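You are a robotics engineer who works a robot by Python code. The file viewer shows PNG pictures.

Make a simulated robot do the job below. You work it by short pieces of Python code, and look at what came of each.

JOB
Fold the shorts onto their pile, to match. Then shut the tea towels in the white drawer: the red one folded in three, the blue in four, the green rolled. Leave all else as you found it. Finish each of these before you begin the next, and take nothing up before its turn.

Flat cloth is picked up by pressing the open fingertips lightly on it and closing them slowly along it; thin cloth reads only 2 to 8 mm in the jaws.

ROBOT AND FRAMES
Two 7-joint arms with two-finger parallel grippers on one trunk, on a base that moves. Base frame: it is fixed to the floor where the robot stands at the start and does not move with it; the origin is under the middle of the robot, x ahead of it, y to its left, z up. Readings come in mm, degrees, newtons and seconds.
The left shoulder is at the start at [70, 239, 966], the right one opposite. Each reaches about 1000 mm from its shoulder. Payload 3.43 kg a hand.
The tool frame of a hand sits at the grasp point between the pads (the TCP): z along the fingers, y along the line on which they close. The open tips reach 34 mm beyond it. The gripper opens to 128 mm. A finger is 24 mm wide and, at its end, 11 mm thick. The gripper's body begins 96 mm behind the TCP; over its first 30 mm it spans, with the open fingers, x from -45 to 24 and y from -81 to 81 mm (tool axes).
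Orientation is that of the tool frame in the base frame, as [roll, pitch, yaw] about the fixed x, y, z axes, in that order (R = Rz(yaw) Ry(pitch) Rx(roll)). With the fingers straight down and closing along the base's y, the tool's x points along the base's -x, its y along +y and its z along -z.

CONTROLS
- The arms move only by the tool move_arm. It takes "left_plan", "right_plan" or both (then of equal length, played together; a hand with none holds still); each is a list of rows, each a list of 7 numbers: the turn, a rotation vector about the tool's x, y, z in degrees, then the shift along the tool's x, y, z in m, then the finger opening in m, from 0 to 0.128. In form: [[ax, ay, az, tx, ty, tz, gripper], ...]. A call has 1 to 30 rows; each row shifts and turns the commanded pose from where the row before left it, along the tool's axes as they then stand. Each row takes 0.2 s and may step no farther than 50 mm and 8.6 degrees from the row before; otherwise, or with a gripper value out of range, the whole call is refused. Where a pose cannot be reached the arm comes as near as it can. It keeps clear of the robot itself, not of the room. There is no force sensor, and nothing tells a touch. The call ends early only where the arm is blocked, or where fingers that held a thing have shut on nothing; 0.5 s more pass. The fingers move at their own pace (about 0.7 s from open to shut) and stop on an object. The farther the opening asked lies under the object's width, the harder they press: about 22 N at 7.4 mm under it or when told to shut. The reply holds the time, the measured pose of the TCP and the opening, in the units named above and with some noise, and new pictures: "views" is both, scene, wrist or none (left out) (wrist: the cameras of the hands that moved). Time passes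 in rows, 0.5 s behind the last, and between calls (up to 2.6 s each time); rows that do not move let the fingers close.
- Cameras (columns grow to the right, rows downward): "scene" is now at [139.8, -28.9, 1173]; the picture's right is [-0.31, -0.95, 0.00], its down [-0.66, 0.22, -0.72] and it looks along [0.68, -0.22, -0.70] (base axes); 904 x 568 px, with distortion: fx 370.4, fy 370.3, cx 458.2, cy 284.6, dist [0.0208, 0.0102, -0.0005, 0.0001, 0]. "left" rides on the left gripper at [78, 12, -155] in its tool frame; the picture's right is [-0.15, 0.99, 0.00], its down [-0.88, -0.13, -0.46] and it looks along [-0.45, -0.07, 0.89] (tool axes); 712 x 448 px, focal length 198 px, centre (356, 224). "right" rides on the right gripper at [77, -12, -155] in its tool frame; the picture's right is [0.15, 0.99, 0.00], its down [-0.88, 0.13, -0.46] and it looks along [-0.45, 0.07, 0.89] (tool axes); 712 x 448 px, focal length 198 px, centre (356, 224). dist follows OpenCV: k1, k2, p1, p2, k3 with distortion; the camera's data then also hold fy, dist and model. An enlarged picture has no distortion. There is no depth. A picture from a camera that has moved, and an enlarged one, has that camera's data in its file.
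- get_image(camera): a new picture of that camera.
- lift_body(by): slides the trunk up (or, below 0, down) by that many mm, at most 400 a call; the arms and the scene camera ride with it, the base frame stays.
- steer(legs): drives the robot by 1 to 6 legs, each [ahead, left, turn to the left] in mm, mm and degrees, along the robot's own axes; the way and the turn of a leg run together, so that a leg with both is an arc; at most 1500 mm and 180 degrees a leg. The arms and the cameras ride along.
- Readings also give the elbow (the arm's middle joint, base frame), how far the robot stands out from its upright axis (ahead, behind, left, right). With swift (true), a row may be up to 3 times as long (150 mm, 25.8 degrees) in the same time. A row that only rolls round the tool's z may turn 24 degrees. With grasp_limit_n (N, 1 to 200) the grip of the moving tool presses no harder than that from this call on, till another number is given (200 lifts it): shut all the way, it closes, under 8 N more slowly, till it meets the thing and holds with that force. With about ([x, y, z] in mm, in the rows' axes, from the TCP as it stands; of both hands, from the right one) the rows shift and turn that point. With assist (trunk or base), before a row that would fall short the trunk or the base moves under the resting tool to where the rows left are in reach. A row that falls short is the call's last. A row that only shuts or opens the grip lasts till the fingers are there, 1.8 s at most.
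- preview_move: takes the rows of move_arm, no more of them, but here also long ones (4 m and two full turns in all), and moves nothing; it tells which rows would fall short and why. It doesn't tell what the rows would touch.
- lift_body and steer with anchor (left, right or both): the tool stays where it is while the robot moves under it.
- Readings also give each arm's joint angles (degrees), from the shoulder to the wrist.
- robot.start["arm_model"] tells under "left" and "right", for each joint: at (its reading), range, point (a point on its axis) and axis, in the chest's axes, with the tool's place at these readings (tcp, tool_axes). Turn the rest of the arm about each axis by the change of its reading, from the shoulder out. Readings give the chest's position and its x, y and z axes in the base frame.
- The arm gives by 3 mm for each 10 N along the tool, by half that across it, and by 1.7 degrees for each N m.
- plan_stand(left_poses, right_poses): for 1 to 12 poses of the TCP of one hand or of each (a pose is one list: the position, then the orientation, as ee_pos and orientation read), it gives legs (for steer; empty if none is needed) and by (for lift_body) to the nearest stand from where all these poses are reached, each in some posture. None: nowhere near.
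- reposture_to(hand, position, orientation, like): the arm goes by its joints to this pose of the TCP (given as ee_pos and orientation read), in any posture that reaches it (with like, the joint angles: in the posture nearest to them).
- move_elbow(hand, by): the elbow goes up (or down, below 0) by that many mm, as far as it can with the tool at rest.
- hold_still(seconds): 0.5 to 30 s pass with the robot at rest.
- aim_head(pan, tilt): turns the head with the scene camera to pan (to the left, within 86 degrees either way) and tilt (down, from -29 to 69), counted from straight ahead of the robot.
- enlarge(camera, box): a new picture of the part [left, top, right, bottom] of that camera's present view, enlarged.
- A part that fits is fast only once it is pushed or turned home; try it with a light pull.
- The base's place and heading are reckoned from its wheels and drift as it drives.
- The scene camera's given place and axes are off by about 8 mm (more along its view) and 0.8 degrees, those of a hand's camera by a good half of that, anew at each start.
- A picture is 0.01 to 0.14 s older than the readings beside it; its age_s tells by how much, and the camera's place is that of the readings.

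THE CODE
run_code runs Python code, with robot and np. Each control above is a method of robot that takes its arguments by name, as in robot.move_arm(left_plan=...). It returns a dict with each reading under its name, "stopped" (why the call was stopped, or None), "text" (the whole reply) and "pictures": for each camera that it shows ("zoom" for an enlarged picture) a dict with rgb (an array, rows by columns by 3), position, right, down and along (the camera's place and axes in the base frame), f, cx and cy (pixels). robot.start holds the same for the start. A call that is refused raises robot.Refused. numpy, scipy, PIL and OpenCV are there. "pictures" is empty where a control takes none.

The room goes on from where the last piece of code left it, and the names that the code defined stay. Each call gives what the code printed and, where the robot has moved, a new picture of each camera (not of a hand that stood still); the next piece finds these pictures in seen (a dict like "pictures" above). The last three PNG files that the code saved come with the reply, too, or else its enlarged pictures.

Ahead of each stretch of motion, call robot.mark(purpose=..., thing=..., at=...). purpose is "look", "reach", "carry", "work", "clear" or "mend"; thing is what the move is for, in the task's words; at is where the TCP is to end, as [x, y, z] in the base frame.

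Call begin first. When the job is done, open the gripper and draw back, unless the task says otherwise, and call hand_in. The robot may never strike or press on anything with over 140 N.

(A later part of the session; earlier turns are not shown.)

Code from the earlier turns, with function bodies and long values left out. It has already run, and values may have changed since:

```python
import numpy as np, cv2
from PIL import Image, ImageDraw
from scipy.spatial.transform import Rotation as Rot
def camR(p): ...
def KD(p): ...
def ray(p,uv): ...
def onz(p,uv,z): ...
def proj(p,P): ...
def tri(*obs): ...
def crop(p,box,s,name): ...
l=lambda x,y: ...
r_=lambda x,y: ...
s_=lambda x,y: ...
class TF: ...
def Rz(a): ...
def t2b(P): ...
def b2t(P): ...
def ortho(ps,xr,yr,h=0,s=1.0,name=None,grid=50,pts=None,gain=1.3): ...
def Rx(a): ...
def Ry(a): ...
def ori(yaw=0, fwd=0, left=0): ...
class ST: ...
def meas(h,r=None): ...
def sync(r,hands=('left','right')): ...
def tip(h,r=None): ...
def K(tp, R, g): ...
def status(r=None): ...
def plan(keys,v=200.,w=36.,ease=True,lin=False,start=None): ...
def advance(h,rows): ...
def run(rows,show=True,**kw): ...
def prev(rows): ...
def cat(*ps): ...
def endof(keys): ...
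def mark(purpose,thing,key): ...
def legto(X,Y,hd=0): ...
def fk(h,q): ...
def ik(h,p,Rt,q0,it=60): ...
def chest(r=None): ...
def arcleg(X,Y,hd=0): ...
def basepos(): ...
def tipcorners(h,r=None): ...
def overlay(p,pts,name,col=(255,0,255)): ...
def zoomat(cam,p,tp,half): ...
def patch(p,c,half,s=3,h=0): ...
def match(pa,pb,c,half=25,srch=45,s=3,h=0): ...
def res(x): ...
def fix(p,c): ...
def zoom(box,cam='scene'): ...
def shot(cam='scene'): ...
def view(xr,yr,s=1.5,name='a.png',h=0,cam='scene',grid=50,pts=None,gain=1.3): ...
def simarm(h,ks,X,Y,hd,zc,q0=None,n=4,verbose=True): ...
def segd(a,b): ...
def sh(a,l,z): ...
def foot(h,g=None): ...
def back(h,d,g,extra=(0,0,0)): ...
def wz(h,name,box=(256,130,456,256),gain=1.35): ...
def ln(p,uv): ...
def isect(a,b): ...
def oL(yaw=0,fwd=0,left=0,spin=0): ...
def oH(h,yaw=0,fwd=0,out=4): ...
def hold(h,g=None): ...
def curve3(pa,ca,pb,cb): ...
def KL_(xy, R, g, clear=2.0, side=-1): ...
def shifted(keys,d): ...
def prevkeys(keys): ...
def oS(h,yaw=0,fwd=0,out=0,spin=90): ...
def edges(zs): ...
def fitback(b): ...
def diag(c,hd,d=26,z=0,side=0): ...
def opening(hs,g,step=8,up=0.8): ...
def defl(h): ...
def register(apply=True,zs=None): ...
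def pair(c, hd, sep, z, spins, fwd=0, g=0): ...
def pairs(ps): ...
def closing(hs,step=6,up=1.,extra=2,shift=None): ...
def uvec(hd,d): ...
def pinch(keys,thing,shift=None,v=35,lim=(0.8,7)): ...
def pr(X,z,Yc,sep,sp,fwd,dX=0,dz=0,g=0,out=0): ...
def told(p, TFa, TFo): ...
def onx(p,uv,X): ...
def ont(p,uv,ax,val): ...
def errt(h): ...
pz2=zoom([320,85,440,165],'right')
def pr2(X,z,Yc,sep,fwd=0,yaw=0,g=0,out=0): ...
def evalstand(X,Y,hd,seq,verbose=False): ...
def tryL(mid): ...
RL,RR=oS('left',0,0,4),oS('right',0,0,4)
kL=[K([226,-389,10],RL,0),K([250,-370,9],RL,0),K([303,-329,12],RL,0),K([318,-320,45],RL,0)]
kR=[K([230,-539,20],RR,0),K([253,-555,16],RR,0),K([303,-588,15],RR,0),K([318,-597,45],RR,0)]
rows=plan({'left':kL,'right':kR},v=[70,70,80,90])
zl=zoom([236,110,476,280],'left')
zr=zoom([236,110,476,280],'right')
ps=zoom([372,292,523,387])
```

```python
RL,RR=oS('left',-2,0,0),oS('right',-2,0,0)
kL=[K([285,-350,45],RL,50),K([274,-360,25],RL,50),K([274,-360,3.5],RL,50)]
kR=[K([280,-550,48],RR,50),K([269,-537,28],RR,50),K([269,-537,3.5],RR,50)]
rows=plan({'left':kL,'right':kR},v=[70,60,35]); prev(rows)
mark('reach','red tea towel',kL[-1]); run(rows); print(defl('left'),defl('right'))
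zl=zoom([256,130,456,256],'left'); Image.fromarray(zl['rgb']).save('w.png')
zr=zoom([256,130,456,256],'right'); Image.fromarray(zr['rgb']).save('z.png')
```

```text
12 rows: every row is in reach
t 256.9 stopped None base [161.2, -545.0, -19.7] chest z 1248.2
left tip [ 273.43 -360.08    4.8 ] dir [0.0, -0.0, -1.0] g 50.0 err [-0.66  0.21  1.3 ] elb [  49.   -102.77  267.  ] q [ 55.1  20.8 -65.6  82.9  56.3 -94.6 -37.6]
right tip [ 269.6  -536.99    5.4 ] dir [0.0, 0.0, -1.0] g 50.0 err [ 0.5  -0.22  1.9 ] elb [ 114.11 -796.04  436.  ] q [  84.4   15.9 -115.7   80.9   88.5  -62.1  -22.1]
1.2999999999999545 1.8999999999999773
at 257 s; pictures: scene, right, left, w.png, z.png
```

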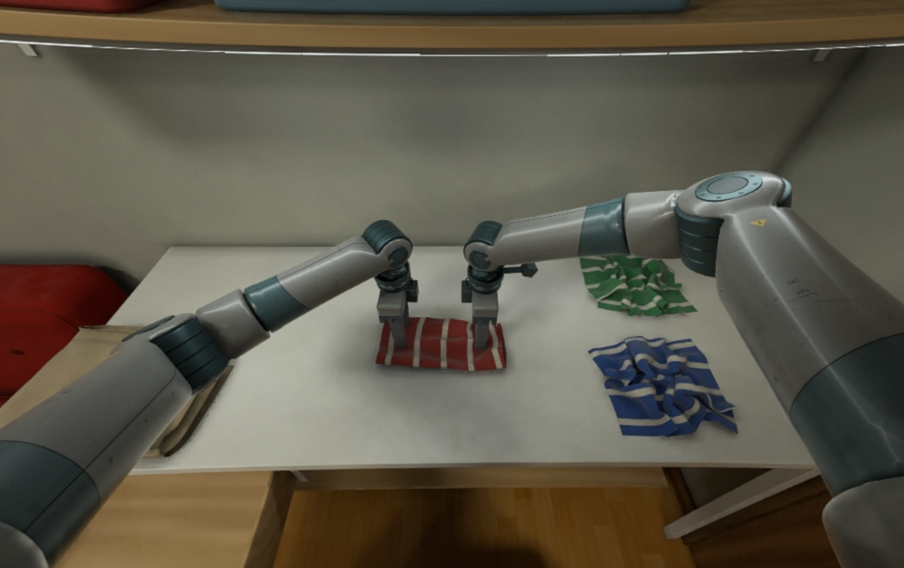

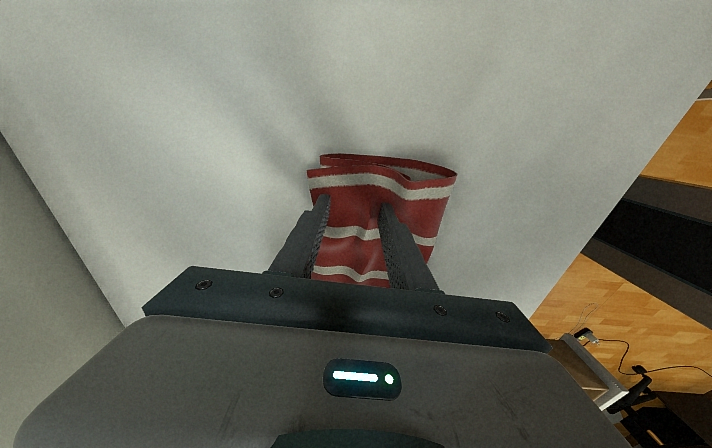

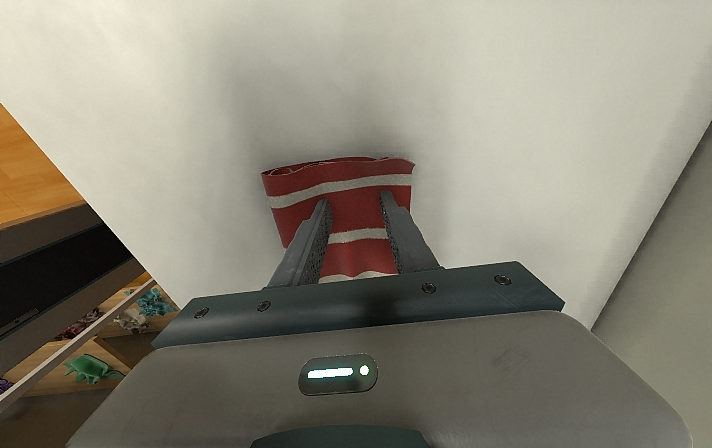

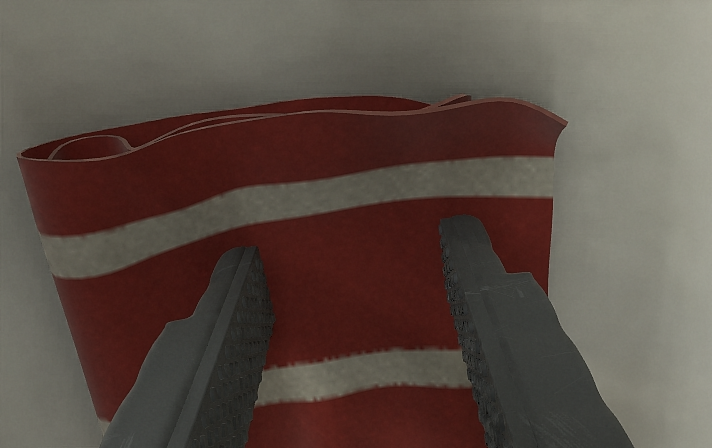

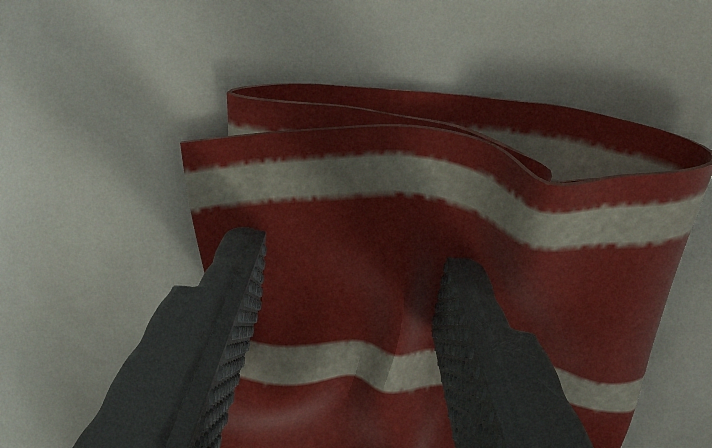

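```python
mark('work','red tea towel',kL[-1])
rows=cat(plan({'left':[K([274,-360,2],RL,50)],'right':[K([269,-537,2.3],RR,50)]},v=20,ease=False),closing(['left','right'],up=1.5,extra=3))
run(rows); print(defl('left'),defl('right'))
zl=zoom([256,130,456,256],'left'); Image.fromarray(np.clip(zl['rgb']*1.5,0,255).astype(np.uint8)).save('w.png')
zr=zoom([256,130,456,256],'right'); Image.fromarray(np.clip(zr['rgb']*1.5,0,255).astype(np.uint8)).save('z.png')
ps=zoom([372,292,523,387]); Image.fromarray(np.clip(ps['rgb']*1.5,0,255).astype(np.uint8)).save('s.png')
```

```text
t 265.3 stopped None base [161.2, -545.0, -19.7] chest z 1248.1
left tip [ 273.77 -360.73    5.3 ] dir [0.01, -0.01, -1.0] g 8.4 err [-0.56 -0.39  1.8 ] elb [  49.   -102.77  267.  ] q [ 55.2  20.8 -65.6  83.   56.3 -94.5 -38.1]
right tip [ 269.19 -536.78    5.6 ] dir [0.0, 0.0, -1.0] g 5.6 err [0.1  0.08 1.8 ] elb [ 113.17 -796.37  435.  ] q [  84.4   16.1 -115.7   81.2   88.1  -62.   -22. ]
1.7999999999999545 1.8000000000000682
at 265 s; pictures: scene, right, left, w.png, z.png, s.png
```

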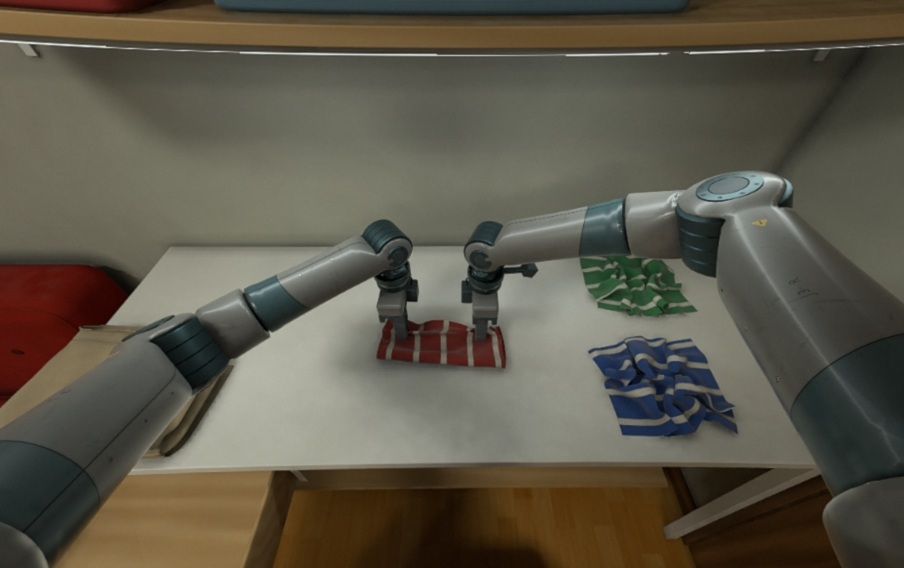

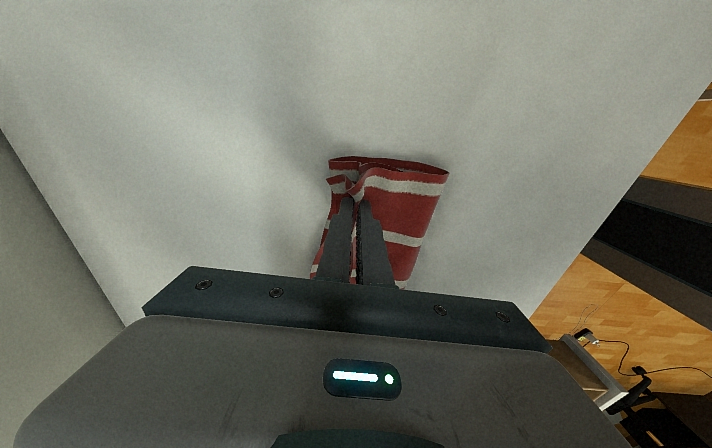

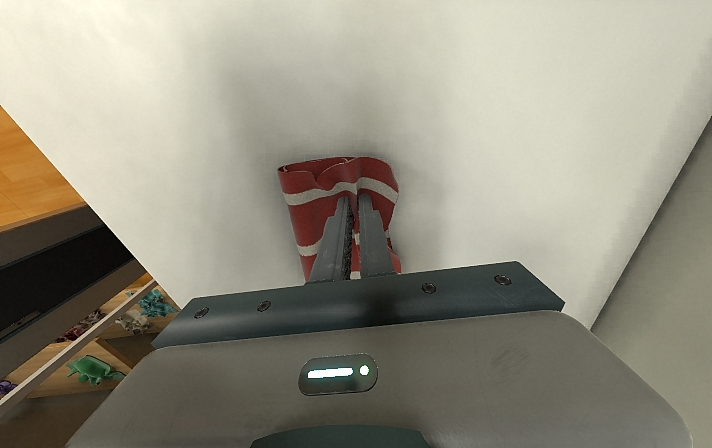

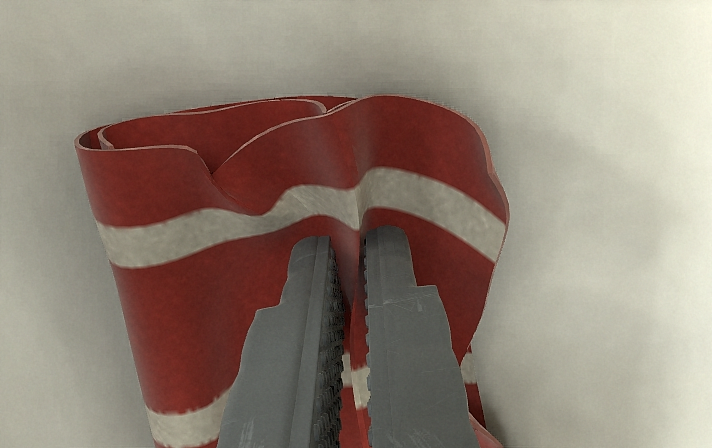

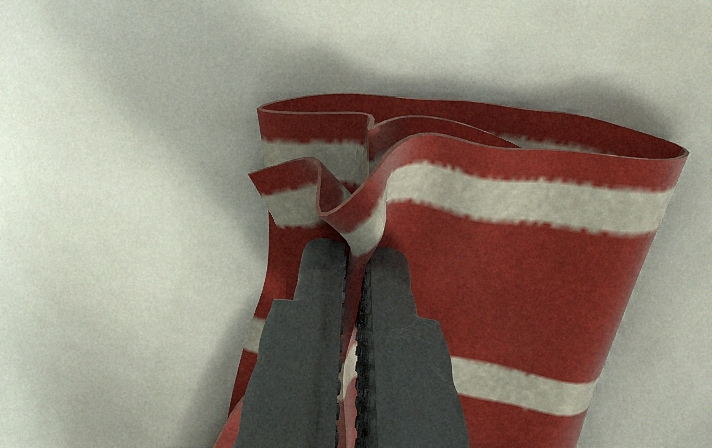

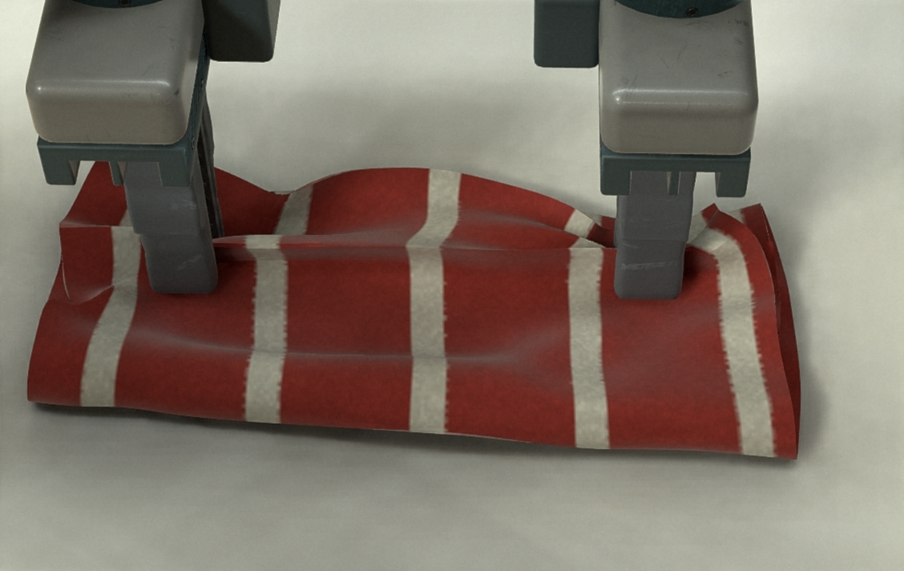

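```python
def P2(X,z,Yc=-448.5,sep=177,fwd=0,yaw=0,g=0,out=0): return pr2(X,z,Yc,sep,fwd,yaw,g,out)
ks=pairs([P2(268,30,yaw=-2),P2(235,105,Yc=-452,yaw=-1)])
mark('carry','red tea towel',ks['left'][-1]); run(plan(ks,v=[50,80]))
zl=zoom([236,110,476,280],'left'); Image.fromarray(np.clip(zl['rgb']*1.5,0,255).astype(np.uint8)).save('w.png')
zr=zoom([236,110,476,280],'right'); Image.fromarray(np.clip(zr['rgb']*1.5,0,255).astype(np.uint8)).save('z.png')
ps=zoom([352,262,543,382]); Image.fromarray(np.clip(ps['rgb']*1.5,0,255).astype(np.uint8)).save('s.png')
```

```text
t 267.7 stopped None base [161.2, -545.0, -19.7] chest z 1248.2
left tip [ 236.03 -363.07  104.4 ] dir [-0.0, 0.0, -1.0] g 3.8 err [-0.34  0.59 -0.6 ] elb [ 68.47 -70.55 326.  ] q [  64.2   25.5  -69.6   97.5   67.5 -100.7  -24.9]
right tip [ 233.92 -540.34  105.4 ] dir [-0.0, 0.0, -1.0] g 4.9 err [ 0.5  -0.14  0.4 ] elb [ 107.95 -829.96  507.  ] q [  94.1   20.7 -113.7   95.6   91.7  -67.2  -15.9]
at 270 s; pictures: scene, right, left, w.png, z.png, s.png
```

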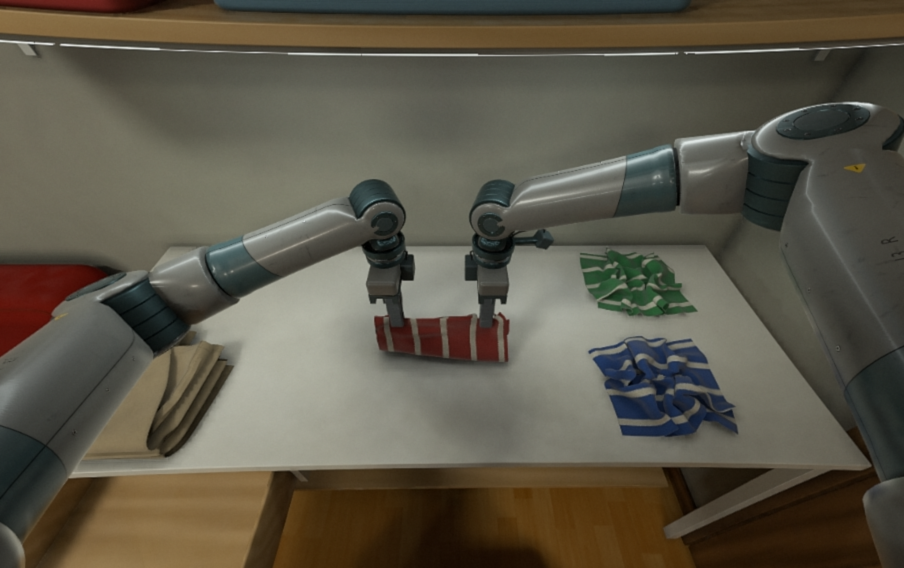

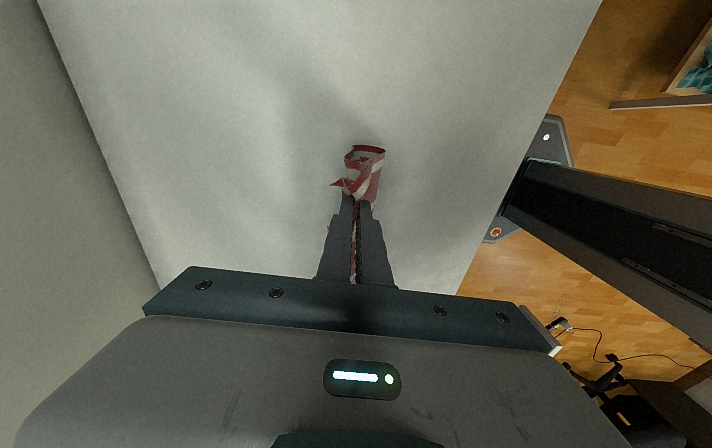

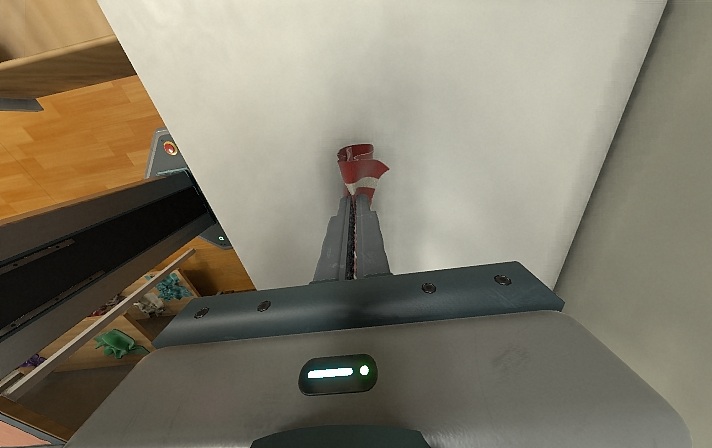

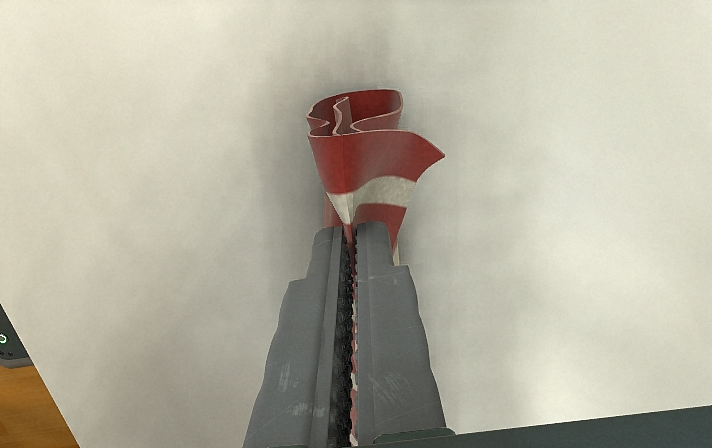

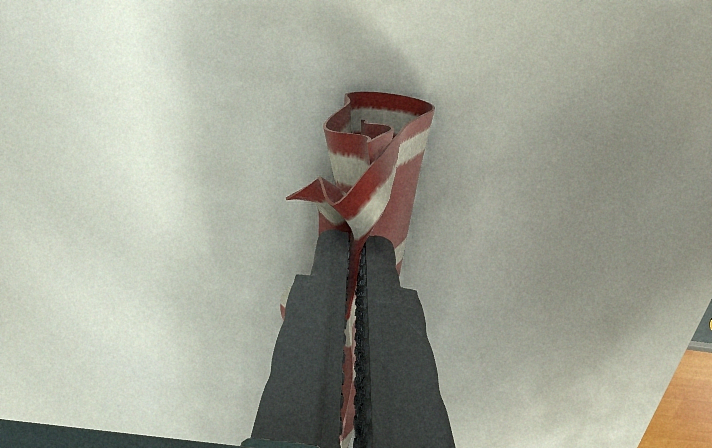

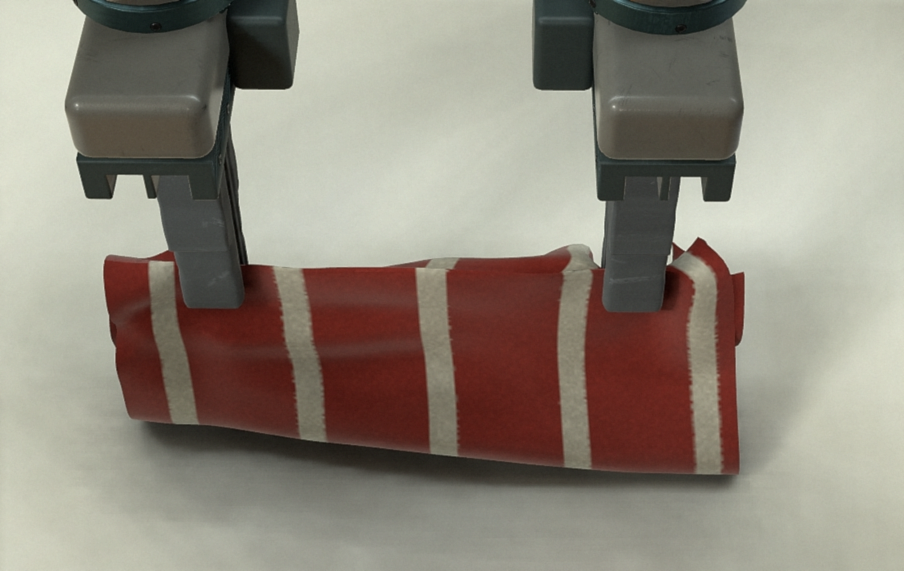

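```python
ks=pairs([P2(200,135,Yc=-456),P2(95,140,Yc=-462)])
rows=plan(ks,v=110); prev(rows)
mark('carry','red tea towel',K([-60,95,-138],RL,0)); run(rows)
leg=arcleg(-480,-380,42); print(leg)
r=robot.steer(legs=[[float(x) for x in leg]]); sync(r); status(r); print(basepos(),r['text'][:300])
```

```text
8 rows: every row is in reach
t 271.8 stopped None base [161.2, -545.0, -19.7] chest z 1248.2
left tip [  94.5  -373.22  139.7 ] dir [-0.0, -0.0, -1.0] g 3.8 err [-0.31  0.47 -0.3 ] elb [ 69.91 -38.27 365.  ] q [ 70.2  30.4 -79.9 124.4  75.6 -99.2   1.8]
right tip [  95.41 -550.37  140.7 ] dir [-0.0, -0.0, -1.0] g 4.9 err [0.52 0.08 0.7 ] elb [  93.24 -863.69  537.  ] q [  98.6   25.6 -114.   123.2   85.2  -69.     6.4]
[-72.60486633599257, 118.20948851395526, 42.45808043843793]
t 274.6 stopped None base [90.8, -432.1, 22.0] chest z 1248.2
left tip [-190.91   -2.72  139.7 ] dir [-0.0, -0.0, -1.0] g 3.8 err [0. 0. 0.] elb [-433.55  229.78  365.  ] q [ 70.2  30.3 -79.9 124.3  75.6 -99.2   1.7]
right tip [ -71.74 -133.63  140.4 ] dir [-0.0, -0.0, -1.0] g 4.5 err [0. 0. 0.] elb [ 135.28 -368.16  537.  ] q [  98.6   25.6 -114.   123.1   85.4  -69.     6.3]
(array([-476.36, -379.46]), np.float64(41.241919561562064)) time: 274.6
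left_ee_pos: [484.5, -170.4, 931.7]
left_orientation: [-179.9, 0.1, 112.6]
left_grip_width: 3.8
left_joint angles: [70.2, 30.3, -79.9, 124.3, 75.6, -99.2, 1.7]
left_elbow: [332.0, 129.0, 1123.0]
right_ee_pos: [553.9, -333.2, 932.4]
right_orientation: [179.8, -0.2, -67.3]
right_grip_width
at 275 s; pictures: scene, right, left
```

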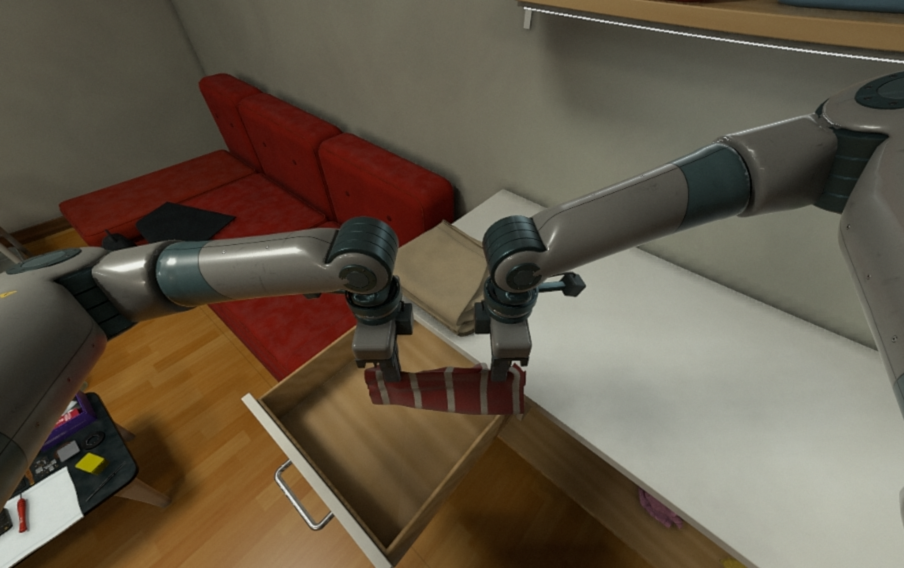

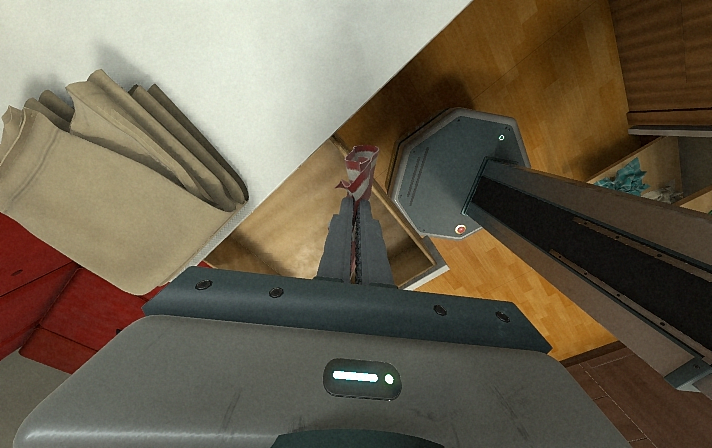

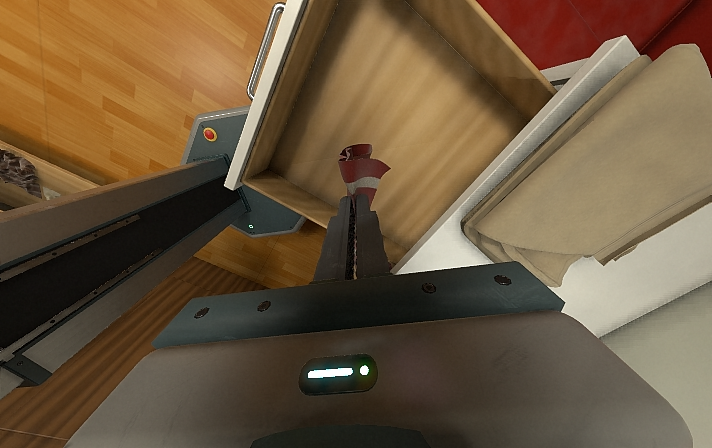

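```python
ps=zoom([220,300,600,568]); Image.fromarray(np.clip(ps['rgb']*1.6,0,255).astype(np.uint8)).save('s.png')
zl=zoom([200,0,640,277],'left'); Image.fromarray(np.clip(zl['rgb']*1.3,0,255).astype(np.uint8)).save('w.png')
view((-440,120),(-240,360),s=1.4,name='a.png',h=-30,grid=50,gain=1.6);
```

```text
at 275 s; pictures: s.png, w.png, a.png
```

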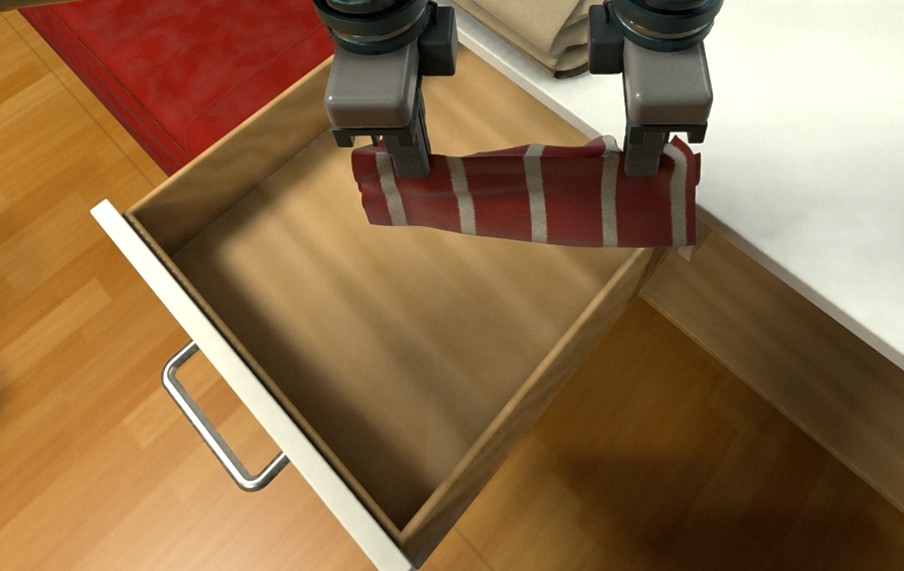

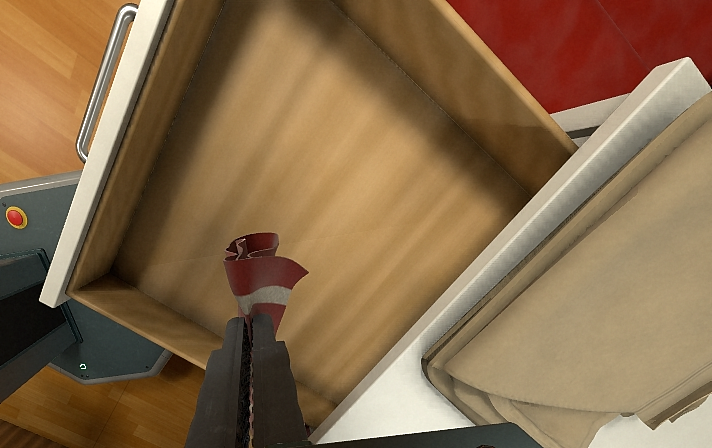

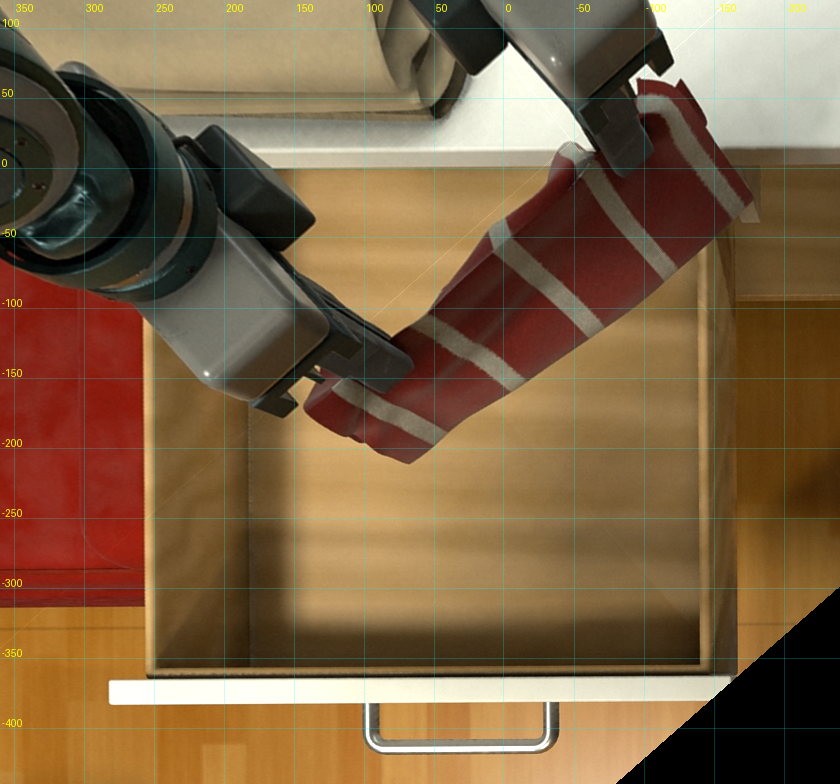

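```python
print('front-right top',b2t(tri((ps,(402,533)),(zl,(76,289)))[0]),tri((ps,(402,533)),(zl,(76,289)))[1])
for z in (-140,-145,-150,-155):
    print(z,'scene L line',ont(ps,(172,257),2,z),ont(ps,(320,135),2,z),'wrist L line',ont(zl,(340,8),2,z),ont(zl,(525,192),2,z),'FR corner',ont(zl,(112,274),2,z))
for z in (-32,-36,-40):
    print(z,'scene L top',ont(ps,(134,212),2,z),ont(ps,(330,63),2,z),'wrist',ont(zl,(432,2),2,z),ont(zl,(570,152),2,z))
print('hem L',b2t(tri((ps,(369,223)),(zl,(238,237)))[0]),tri((ps,(369,223)),(zl,(238,237)))[1])
zr=zoom([296,120,416,220],'right'); Image.fromarray(np.clip(zr['rgb']*1.5,0,255).astype(np.uint8)).save('z.png')
zl2=zoom([296,120,416,220],'left'); Image.fromarray(np.clip(zl2['rgb']*1.5,0,255).astype(np.uint8)).save('w.png')
ps2=zoom([355,335,545,435]); Image.fromarray(np.clip(ps2['rgb']*1.6,0,255).astype(np.uint8)).save('s.png')
```

```text
front-right top [-355.18 -136.75  -48.83] [0.9, 0.9]
-140 scene L line [-353.79  251.93 -140.  ] [-155.81  255.43 -140.  ] wrist L line [-252.88  256.36 -140.  ] [  56.74  255.81 -140.  ] FR corner [-349.43 -134.58 -140.  ]
-145 scene L line [-353.74  255.19 -145.  ] [-154.58  258.7  -145.  ] wrist L line [-253.1   258.42 -145.  ] [  59.83  257.87 -145.  ] FR corner [-350.68 -136.69 -145.  ]
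-150 scene L line [-353.68  258.44 -150.  ] [-153.35  261.98 -150.  ] wrist L line [-253.31  260.48 -150.  ] [  62.91  259.92 -150.  ] FR corner [-351.92 -138.8  -150.  ]
-155 scene L line [-353.63  261.69 -155.  ] [-152.11  265.25 -155.  ] wrist L line [-253.53  262.54 -155.  ] [  66.    261.97 -155.  ] FR corner [-353.17 -140.91 -155.  ]
-32 scene L top [-355.33  249.99  -32.  ] [-117.2   252.13  -32.  ] wrist [-188.94  254.51  -32.  ] [ -3.67 255.24 -32.  ]
-36 scene L top [-355.29  252.97  -36.  ] [-115.86  255.11  -36.  ] wrist [-188.45  256.63  -36.  ] [ -1.14 257.37 -36.  ]
-40 scene L top [-355.25  255.94  -40.  ] [-114.51  258.1   -40.  ] wrist [-187.97  258.75  -40.  ] [  1.4 259.5 -40. ]
hem L [-227.59   30.23   48.18] [0.5, 0.5]
at 275 s; pictures: z.png, w.png, s.png
```

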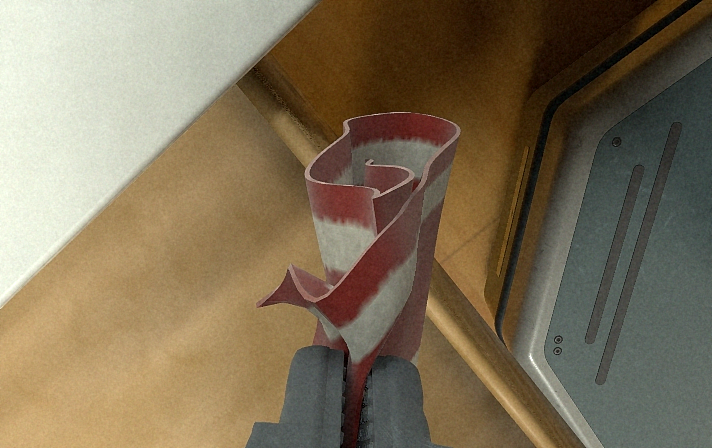

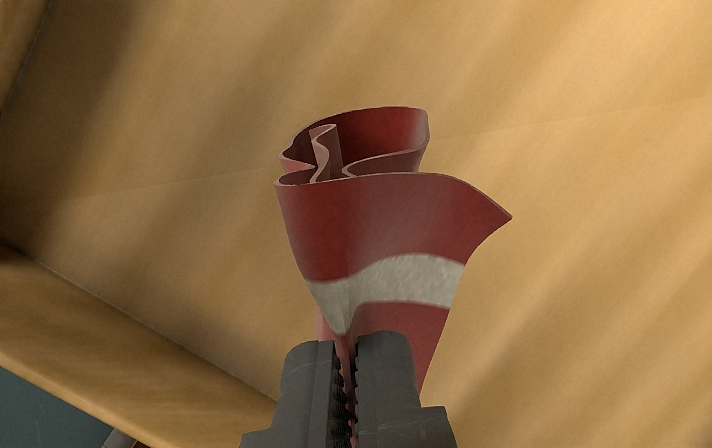

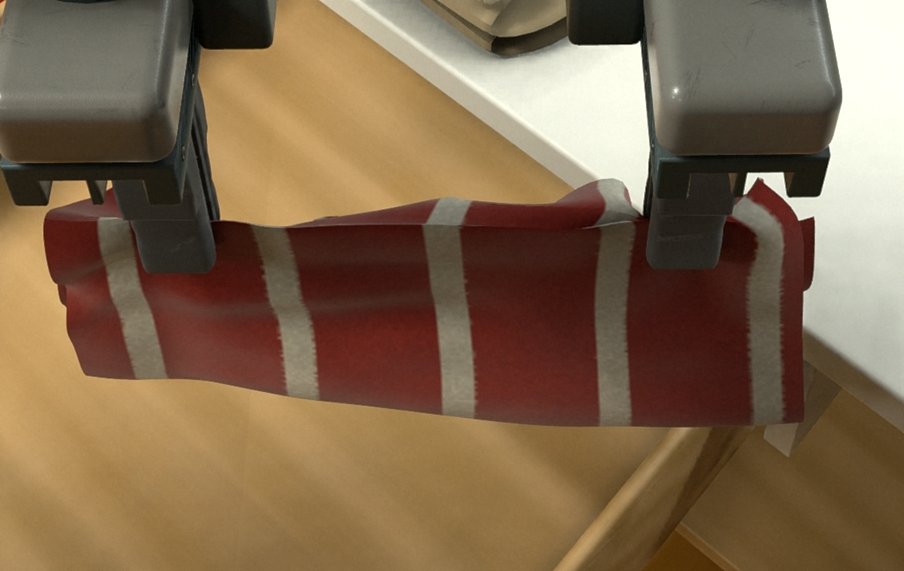

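```python
def Q(X,z,Yc=100,yaw=0,g=0,sep=177,fwd=0): return pr2(X,z,Yc,sep,fwd,yaw,g,0)
ks=pairs([Q(-175,110,50,yaw=16),Q(-190,20,100),Q(-188,-49),Q(-143,-69),Q(-116,-97),Q(-100,-128)])
rows=plan(ks,v=[130,120,70,60,55,45],w=25); r=prev(rows)
a=simarm('left',ks['left'],*basepos()[0],basepos()[1],1248); b=simarm('right',ks['right'],*basepos()[0],basepos()[1],1248); print([round(segd(x,y)) for x,y in zip(a,b)])
```

```text
28 rows: every row is in reach
left tip [-199.  135.  110.] err 0 q [ 71.  42. -82. 111.  75. -91. -48.] elb [-515.  255.  384.] wr [-199.  135.  380.]
left tip [-190.  188.   20.] err 0 q [ 66.  41. -86.  97.  71. -81. -75.] elb [-517.  246.  354.] wr [-190.  188.  290.]
left tip [-188.  188.  -49.] err 0 q [ 61.  38. -88.  90.  67. -75. -77.] elb [-508.  232.  320.] wr [-188.  188.  221.]
left tip [-143.  188.  -69.] err 0 q [ 61.  32. -88.  80.  67. -74. -80.] elb [-463.  214.  308.] wr [-143.  188.  201.]
left tip [-116.  188.  -97.] err 0 q [ 60.  27. -88.  71.  67. -71. -83.] elb [-432.  195.  293.] wr [-116.  188.  173.]
left tip [-100.  188. -128.] err 0 q [ 58.  22. -88.  63.  68. -68. -87.] elb [-410.  174.  278.] wr [-100.  188.  142.]
right tip [-151.  -35.  110.] err 0 q [  93.    8. -111.  108.   86.  -69.   35.] elb [  74. -257.  500.] wr [-151.  -35.  380.]
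right tip [-190.   12.   20.] err 0 q [  83.   -1. -114.   95.   81.  -67.   50.] elb [  26. -209.  428.] wr [-190.   12.  290.]
right tip [-188.   11.  -49.] err 0 q [  77.   -2. -118.   88.   76.  -63.   48.] elb [  12. -209.  381.] wr [-188.   12.  221.]
right tip [-143.   11.  -69.] err 0 q [  76.    1. -119.   84.   77.  -61.   42.] elb [  26. -226.  372.] wr [-143.   11.  201.]
right tip [-116.   11.  -97.] err 0 q [  74.    2. -119.   79.   77.  -58.   37.] elb [  27. -235.  355.] wr [-116.   11.  173.]
right tip [-100.   11. -128.] err 0 q [  71.    2. -120.   74.   78.  -56.   32.] elb [  21. -239.  335.] wr [-100.   11.  142.]
[177, 177, 177, 177, 177, 177]
at 275 s; pictures: scene
```

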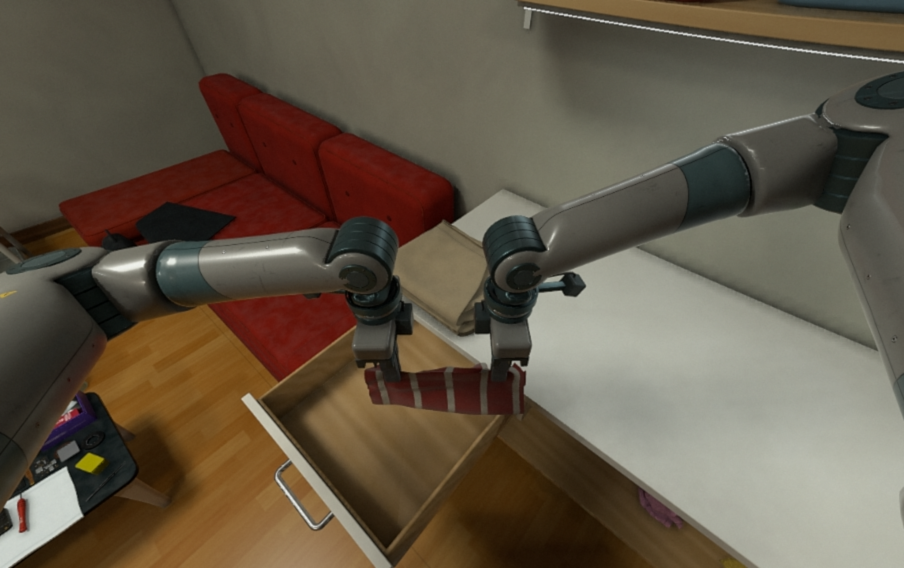

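```python
def seps(rows):
    P={}
    for h in rows:
        p,R=ST.cmd[h]; o=[]
        for r in rows[h]:
            p=p+R@np.array(r[3:6])*1000; R=R@Rot.from_rotvec(np.radians(r[:3])).as_matrix(); o.append(p+34*R[:,2])
        P[h]=np.array(o)
    d=np.linalg.norm(P['left']-P['right'],axis=1); return d.min().round(1),d.max().round(1)
print(seps(rows))
def wrists(box=(236,110,476,280),gain=1.5):
    o=[]
    for h,n in(('left','w.png'),('right','z.png')):
        z=zoom(box,h); Image.fromarray(np.clip(z['rgb']*gain,0,255).astype(np.uint8)).save(n); o.append(z)
    return o
def scz(pts,m=12,gain=1.6,name='s.png'):
    p=shot('scene'); uv=proj(p,t2b(pts)); lo=uv.min(0)-m; hi=uv.max(0)+m
    z=zoom([max(0,lo[0]),max(0,lo[1]),min(904,hi[0]),min(568,hi[1])]); Image.fromarray(np.clip(z['rgb']*gain,0,255).astype(np.uint8)).save(name); return z
if seps(rows)[1]<181:
    mark('carry','red tea towel',ks['left'][-1]); run(rows)
    zl,zr=wrists(); ps=scz([[-220,-50,-147],[-220,250,-147],[-40,-50,-110],[-40,250,-110]])
```

```text
(np.float64(175.5), np.float64(177.0))
t 281.2 stopped None base [90.8, -432.0, 22.0] chest z 1248.5
left tip [-100.37  189.16 -127.4 ] dir [0.0, -0.0, -1.0] g 3.8 err [-0.11  0.8   0.6 ] elb [-414.2  180.4  278. ] q [ 58.2  23.1 -87.4  65.1  66.6 -69.  -85.6]
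right tip [-101.08   12.33 -127.8 ] dir [0.0, -0.0, -1.0] g 4.5 err [-0.78  1.21  0.2 ] elb [  25.87 -236.77  337.  ] q [  71.2    2.  -120.3   75.7   76.5  -56.6   34.1]
at 281 s; pictures: scene, right, left, w.png, z.png, s.png
```

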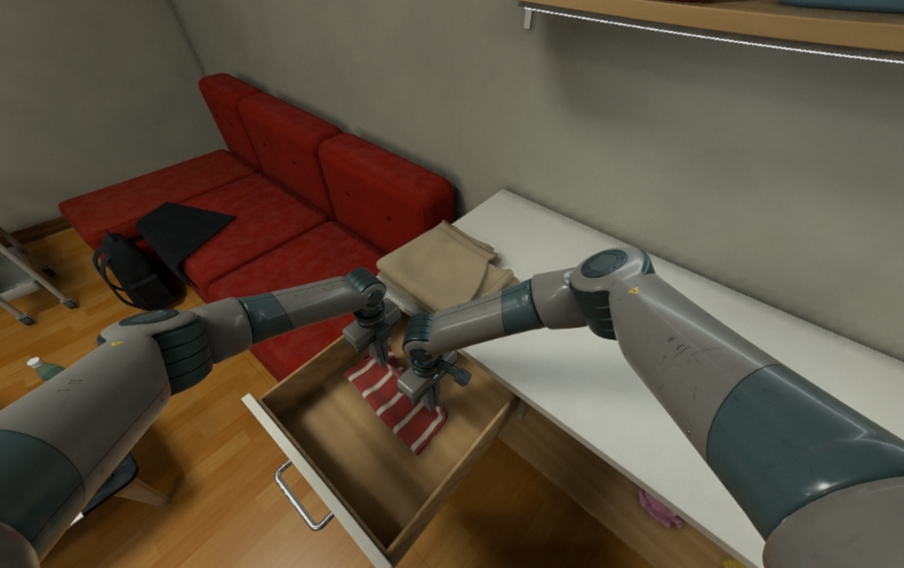

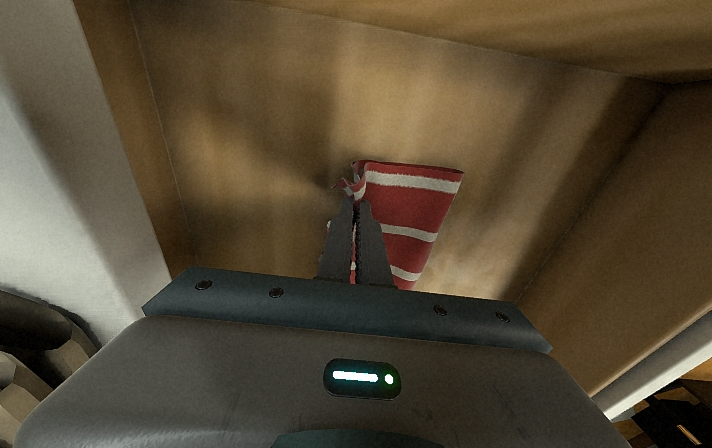

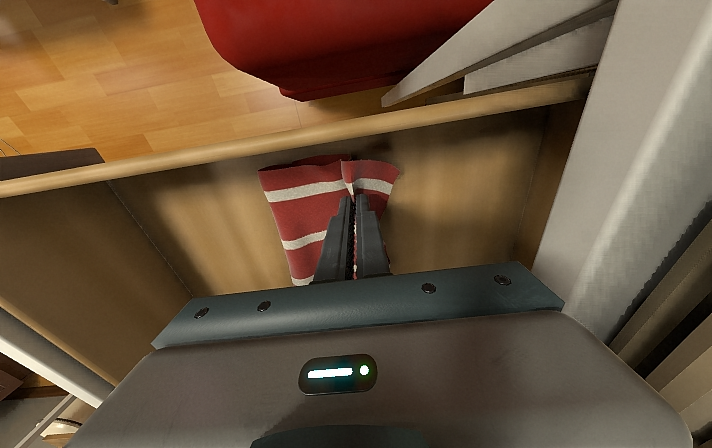

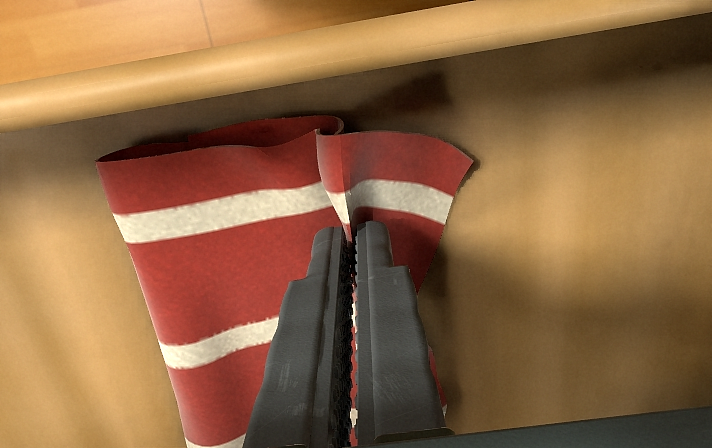

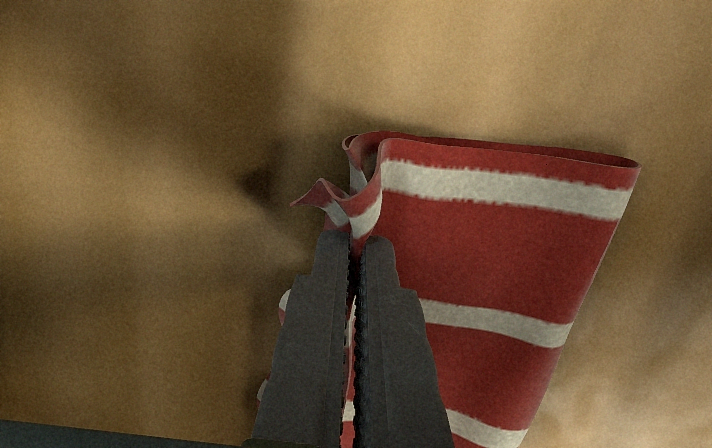

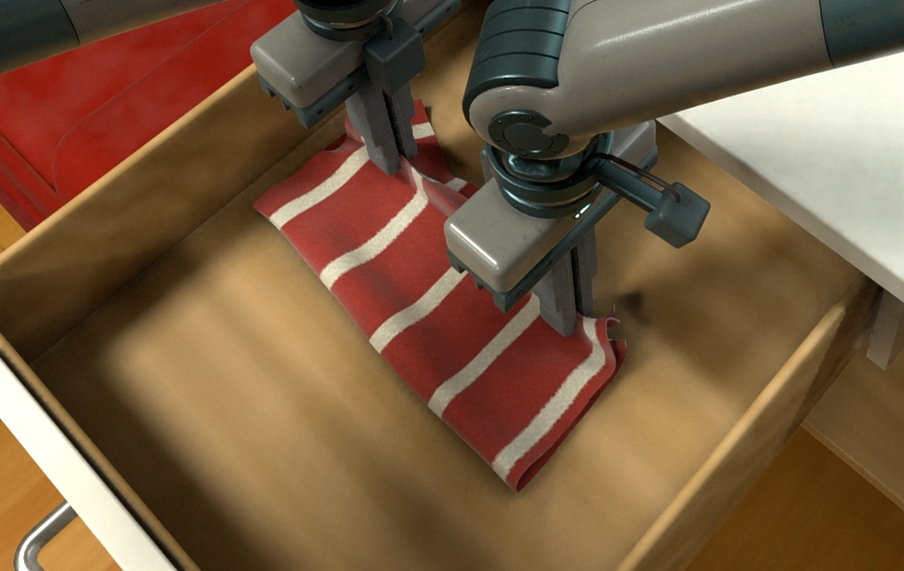

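```python
for obs in ([(zl,(97,162)),(ps,(254,206))],[(zr,(640,166)),(ps,(518,490))],[(zr,(343,146)),(ps,(627,343))],[(zl,(473,162)),(ps,(421,100))],[(zr,(292,205)),(ps,(614,306))]):
    X,e=tri(*obs); print(b2t(X),e)
print(ont(zl,(342,127),2,-141))
```

```text
[-189.69  235.07 -134.19] [0.3, 0.3]
[-201.9   -40.64 -133.66] [2.1, 2.1]
[ -92.7   -31.56 -125.2 ] [1.2, 1.2]
[ -51.54  214.43 -134.63] [0.0, 0.0]
[ -77.02   -5.82 -131.81] [1.0, 1.0]
[ -98.07  233.03 -141.  ]
at 281 s; pictures: none, as the robot has not moved
```

```python
ks=pairs([Q(-108,-132),Q(-114,-141)])
mark('carry','red tea towel',ks['left'][-1]); run(plan(ks,v=30)); print(defl('left'),defl('right'))
zl,zr=wrists((256,130,456,256))
```

```text
t 282.7 stopped None base [90.8, -432.0, 22.0] chest z 1248.7
left tip [-112.19  189.27 -134.6 ] dir [0.01, -0.0, -1.0] g 5.2 err [1.71 0.29 6.4 ] elb [-425.62  182.77  273.  ] q [ 57.2  24.4 -87.4  66.5  65.9 -67.8 -85.3]
right tip [-115.04   13.04 -137.5 ] dir [0.01, 0.0, -1.0] g 5.6 err [-0.66  1.8   3.5 ] elb [  16.04 -232.9   327.  ] q [  69.8    0.7 -120.5   74.8   75.   -56.4   35.8]
6.399999999999977 3.5
at 283 s; pictures: scene, right, left, w.png, z.png
```

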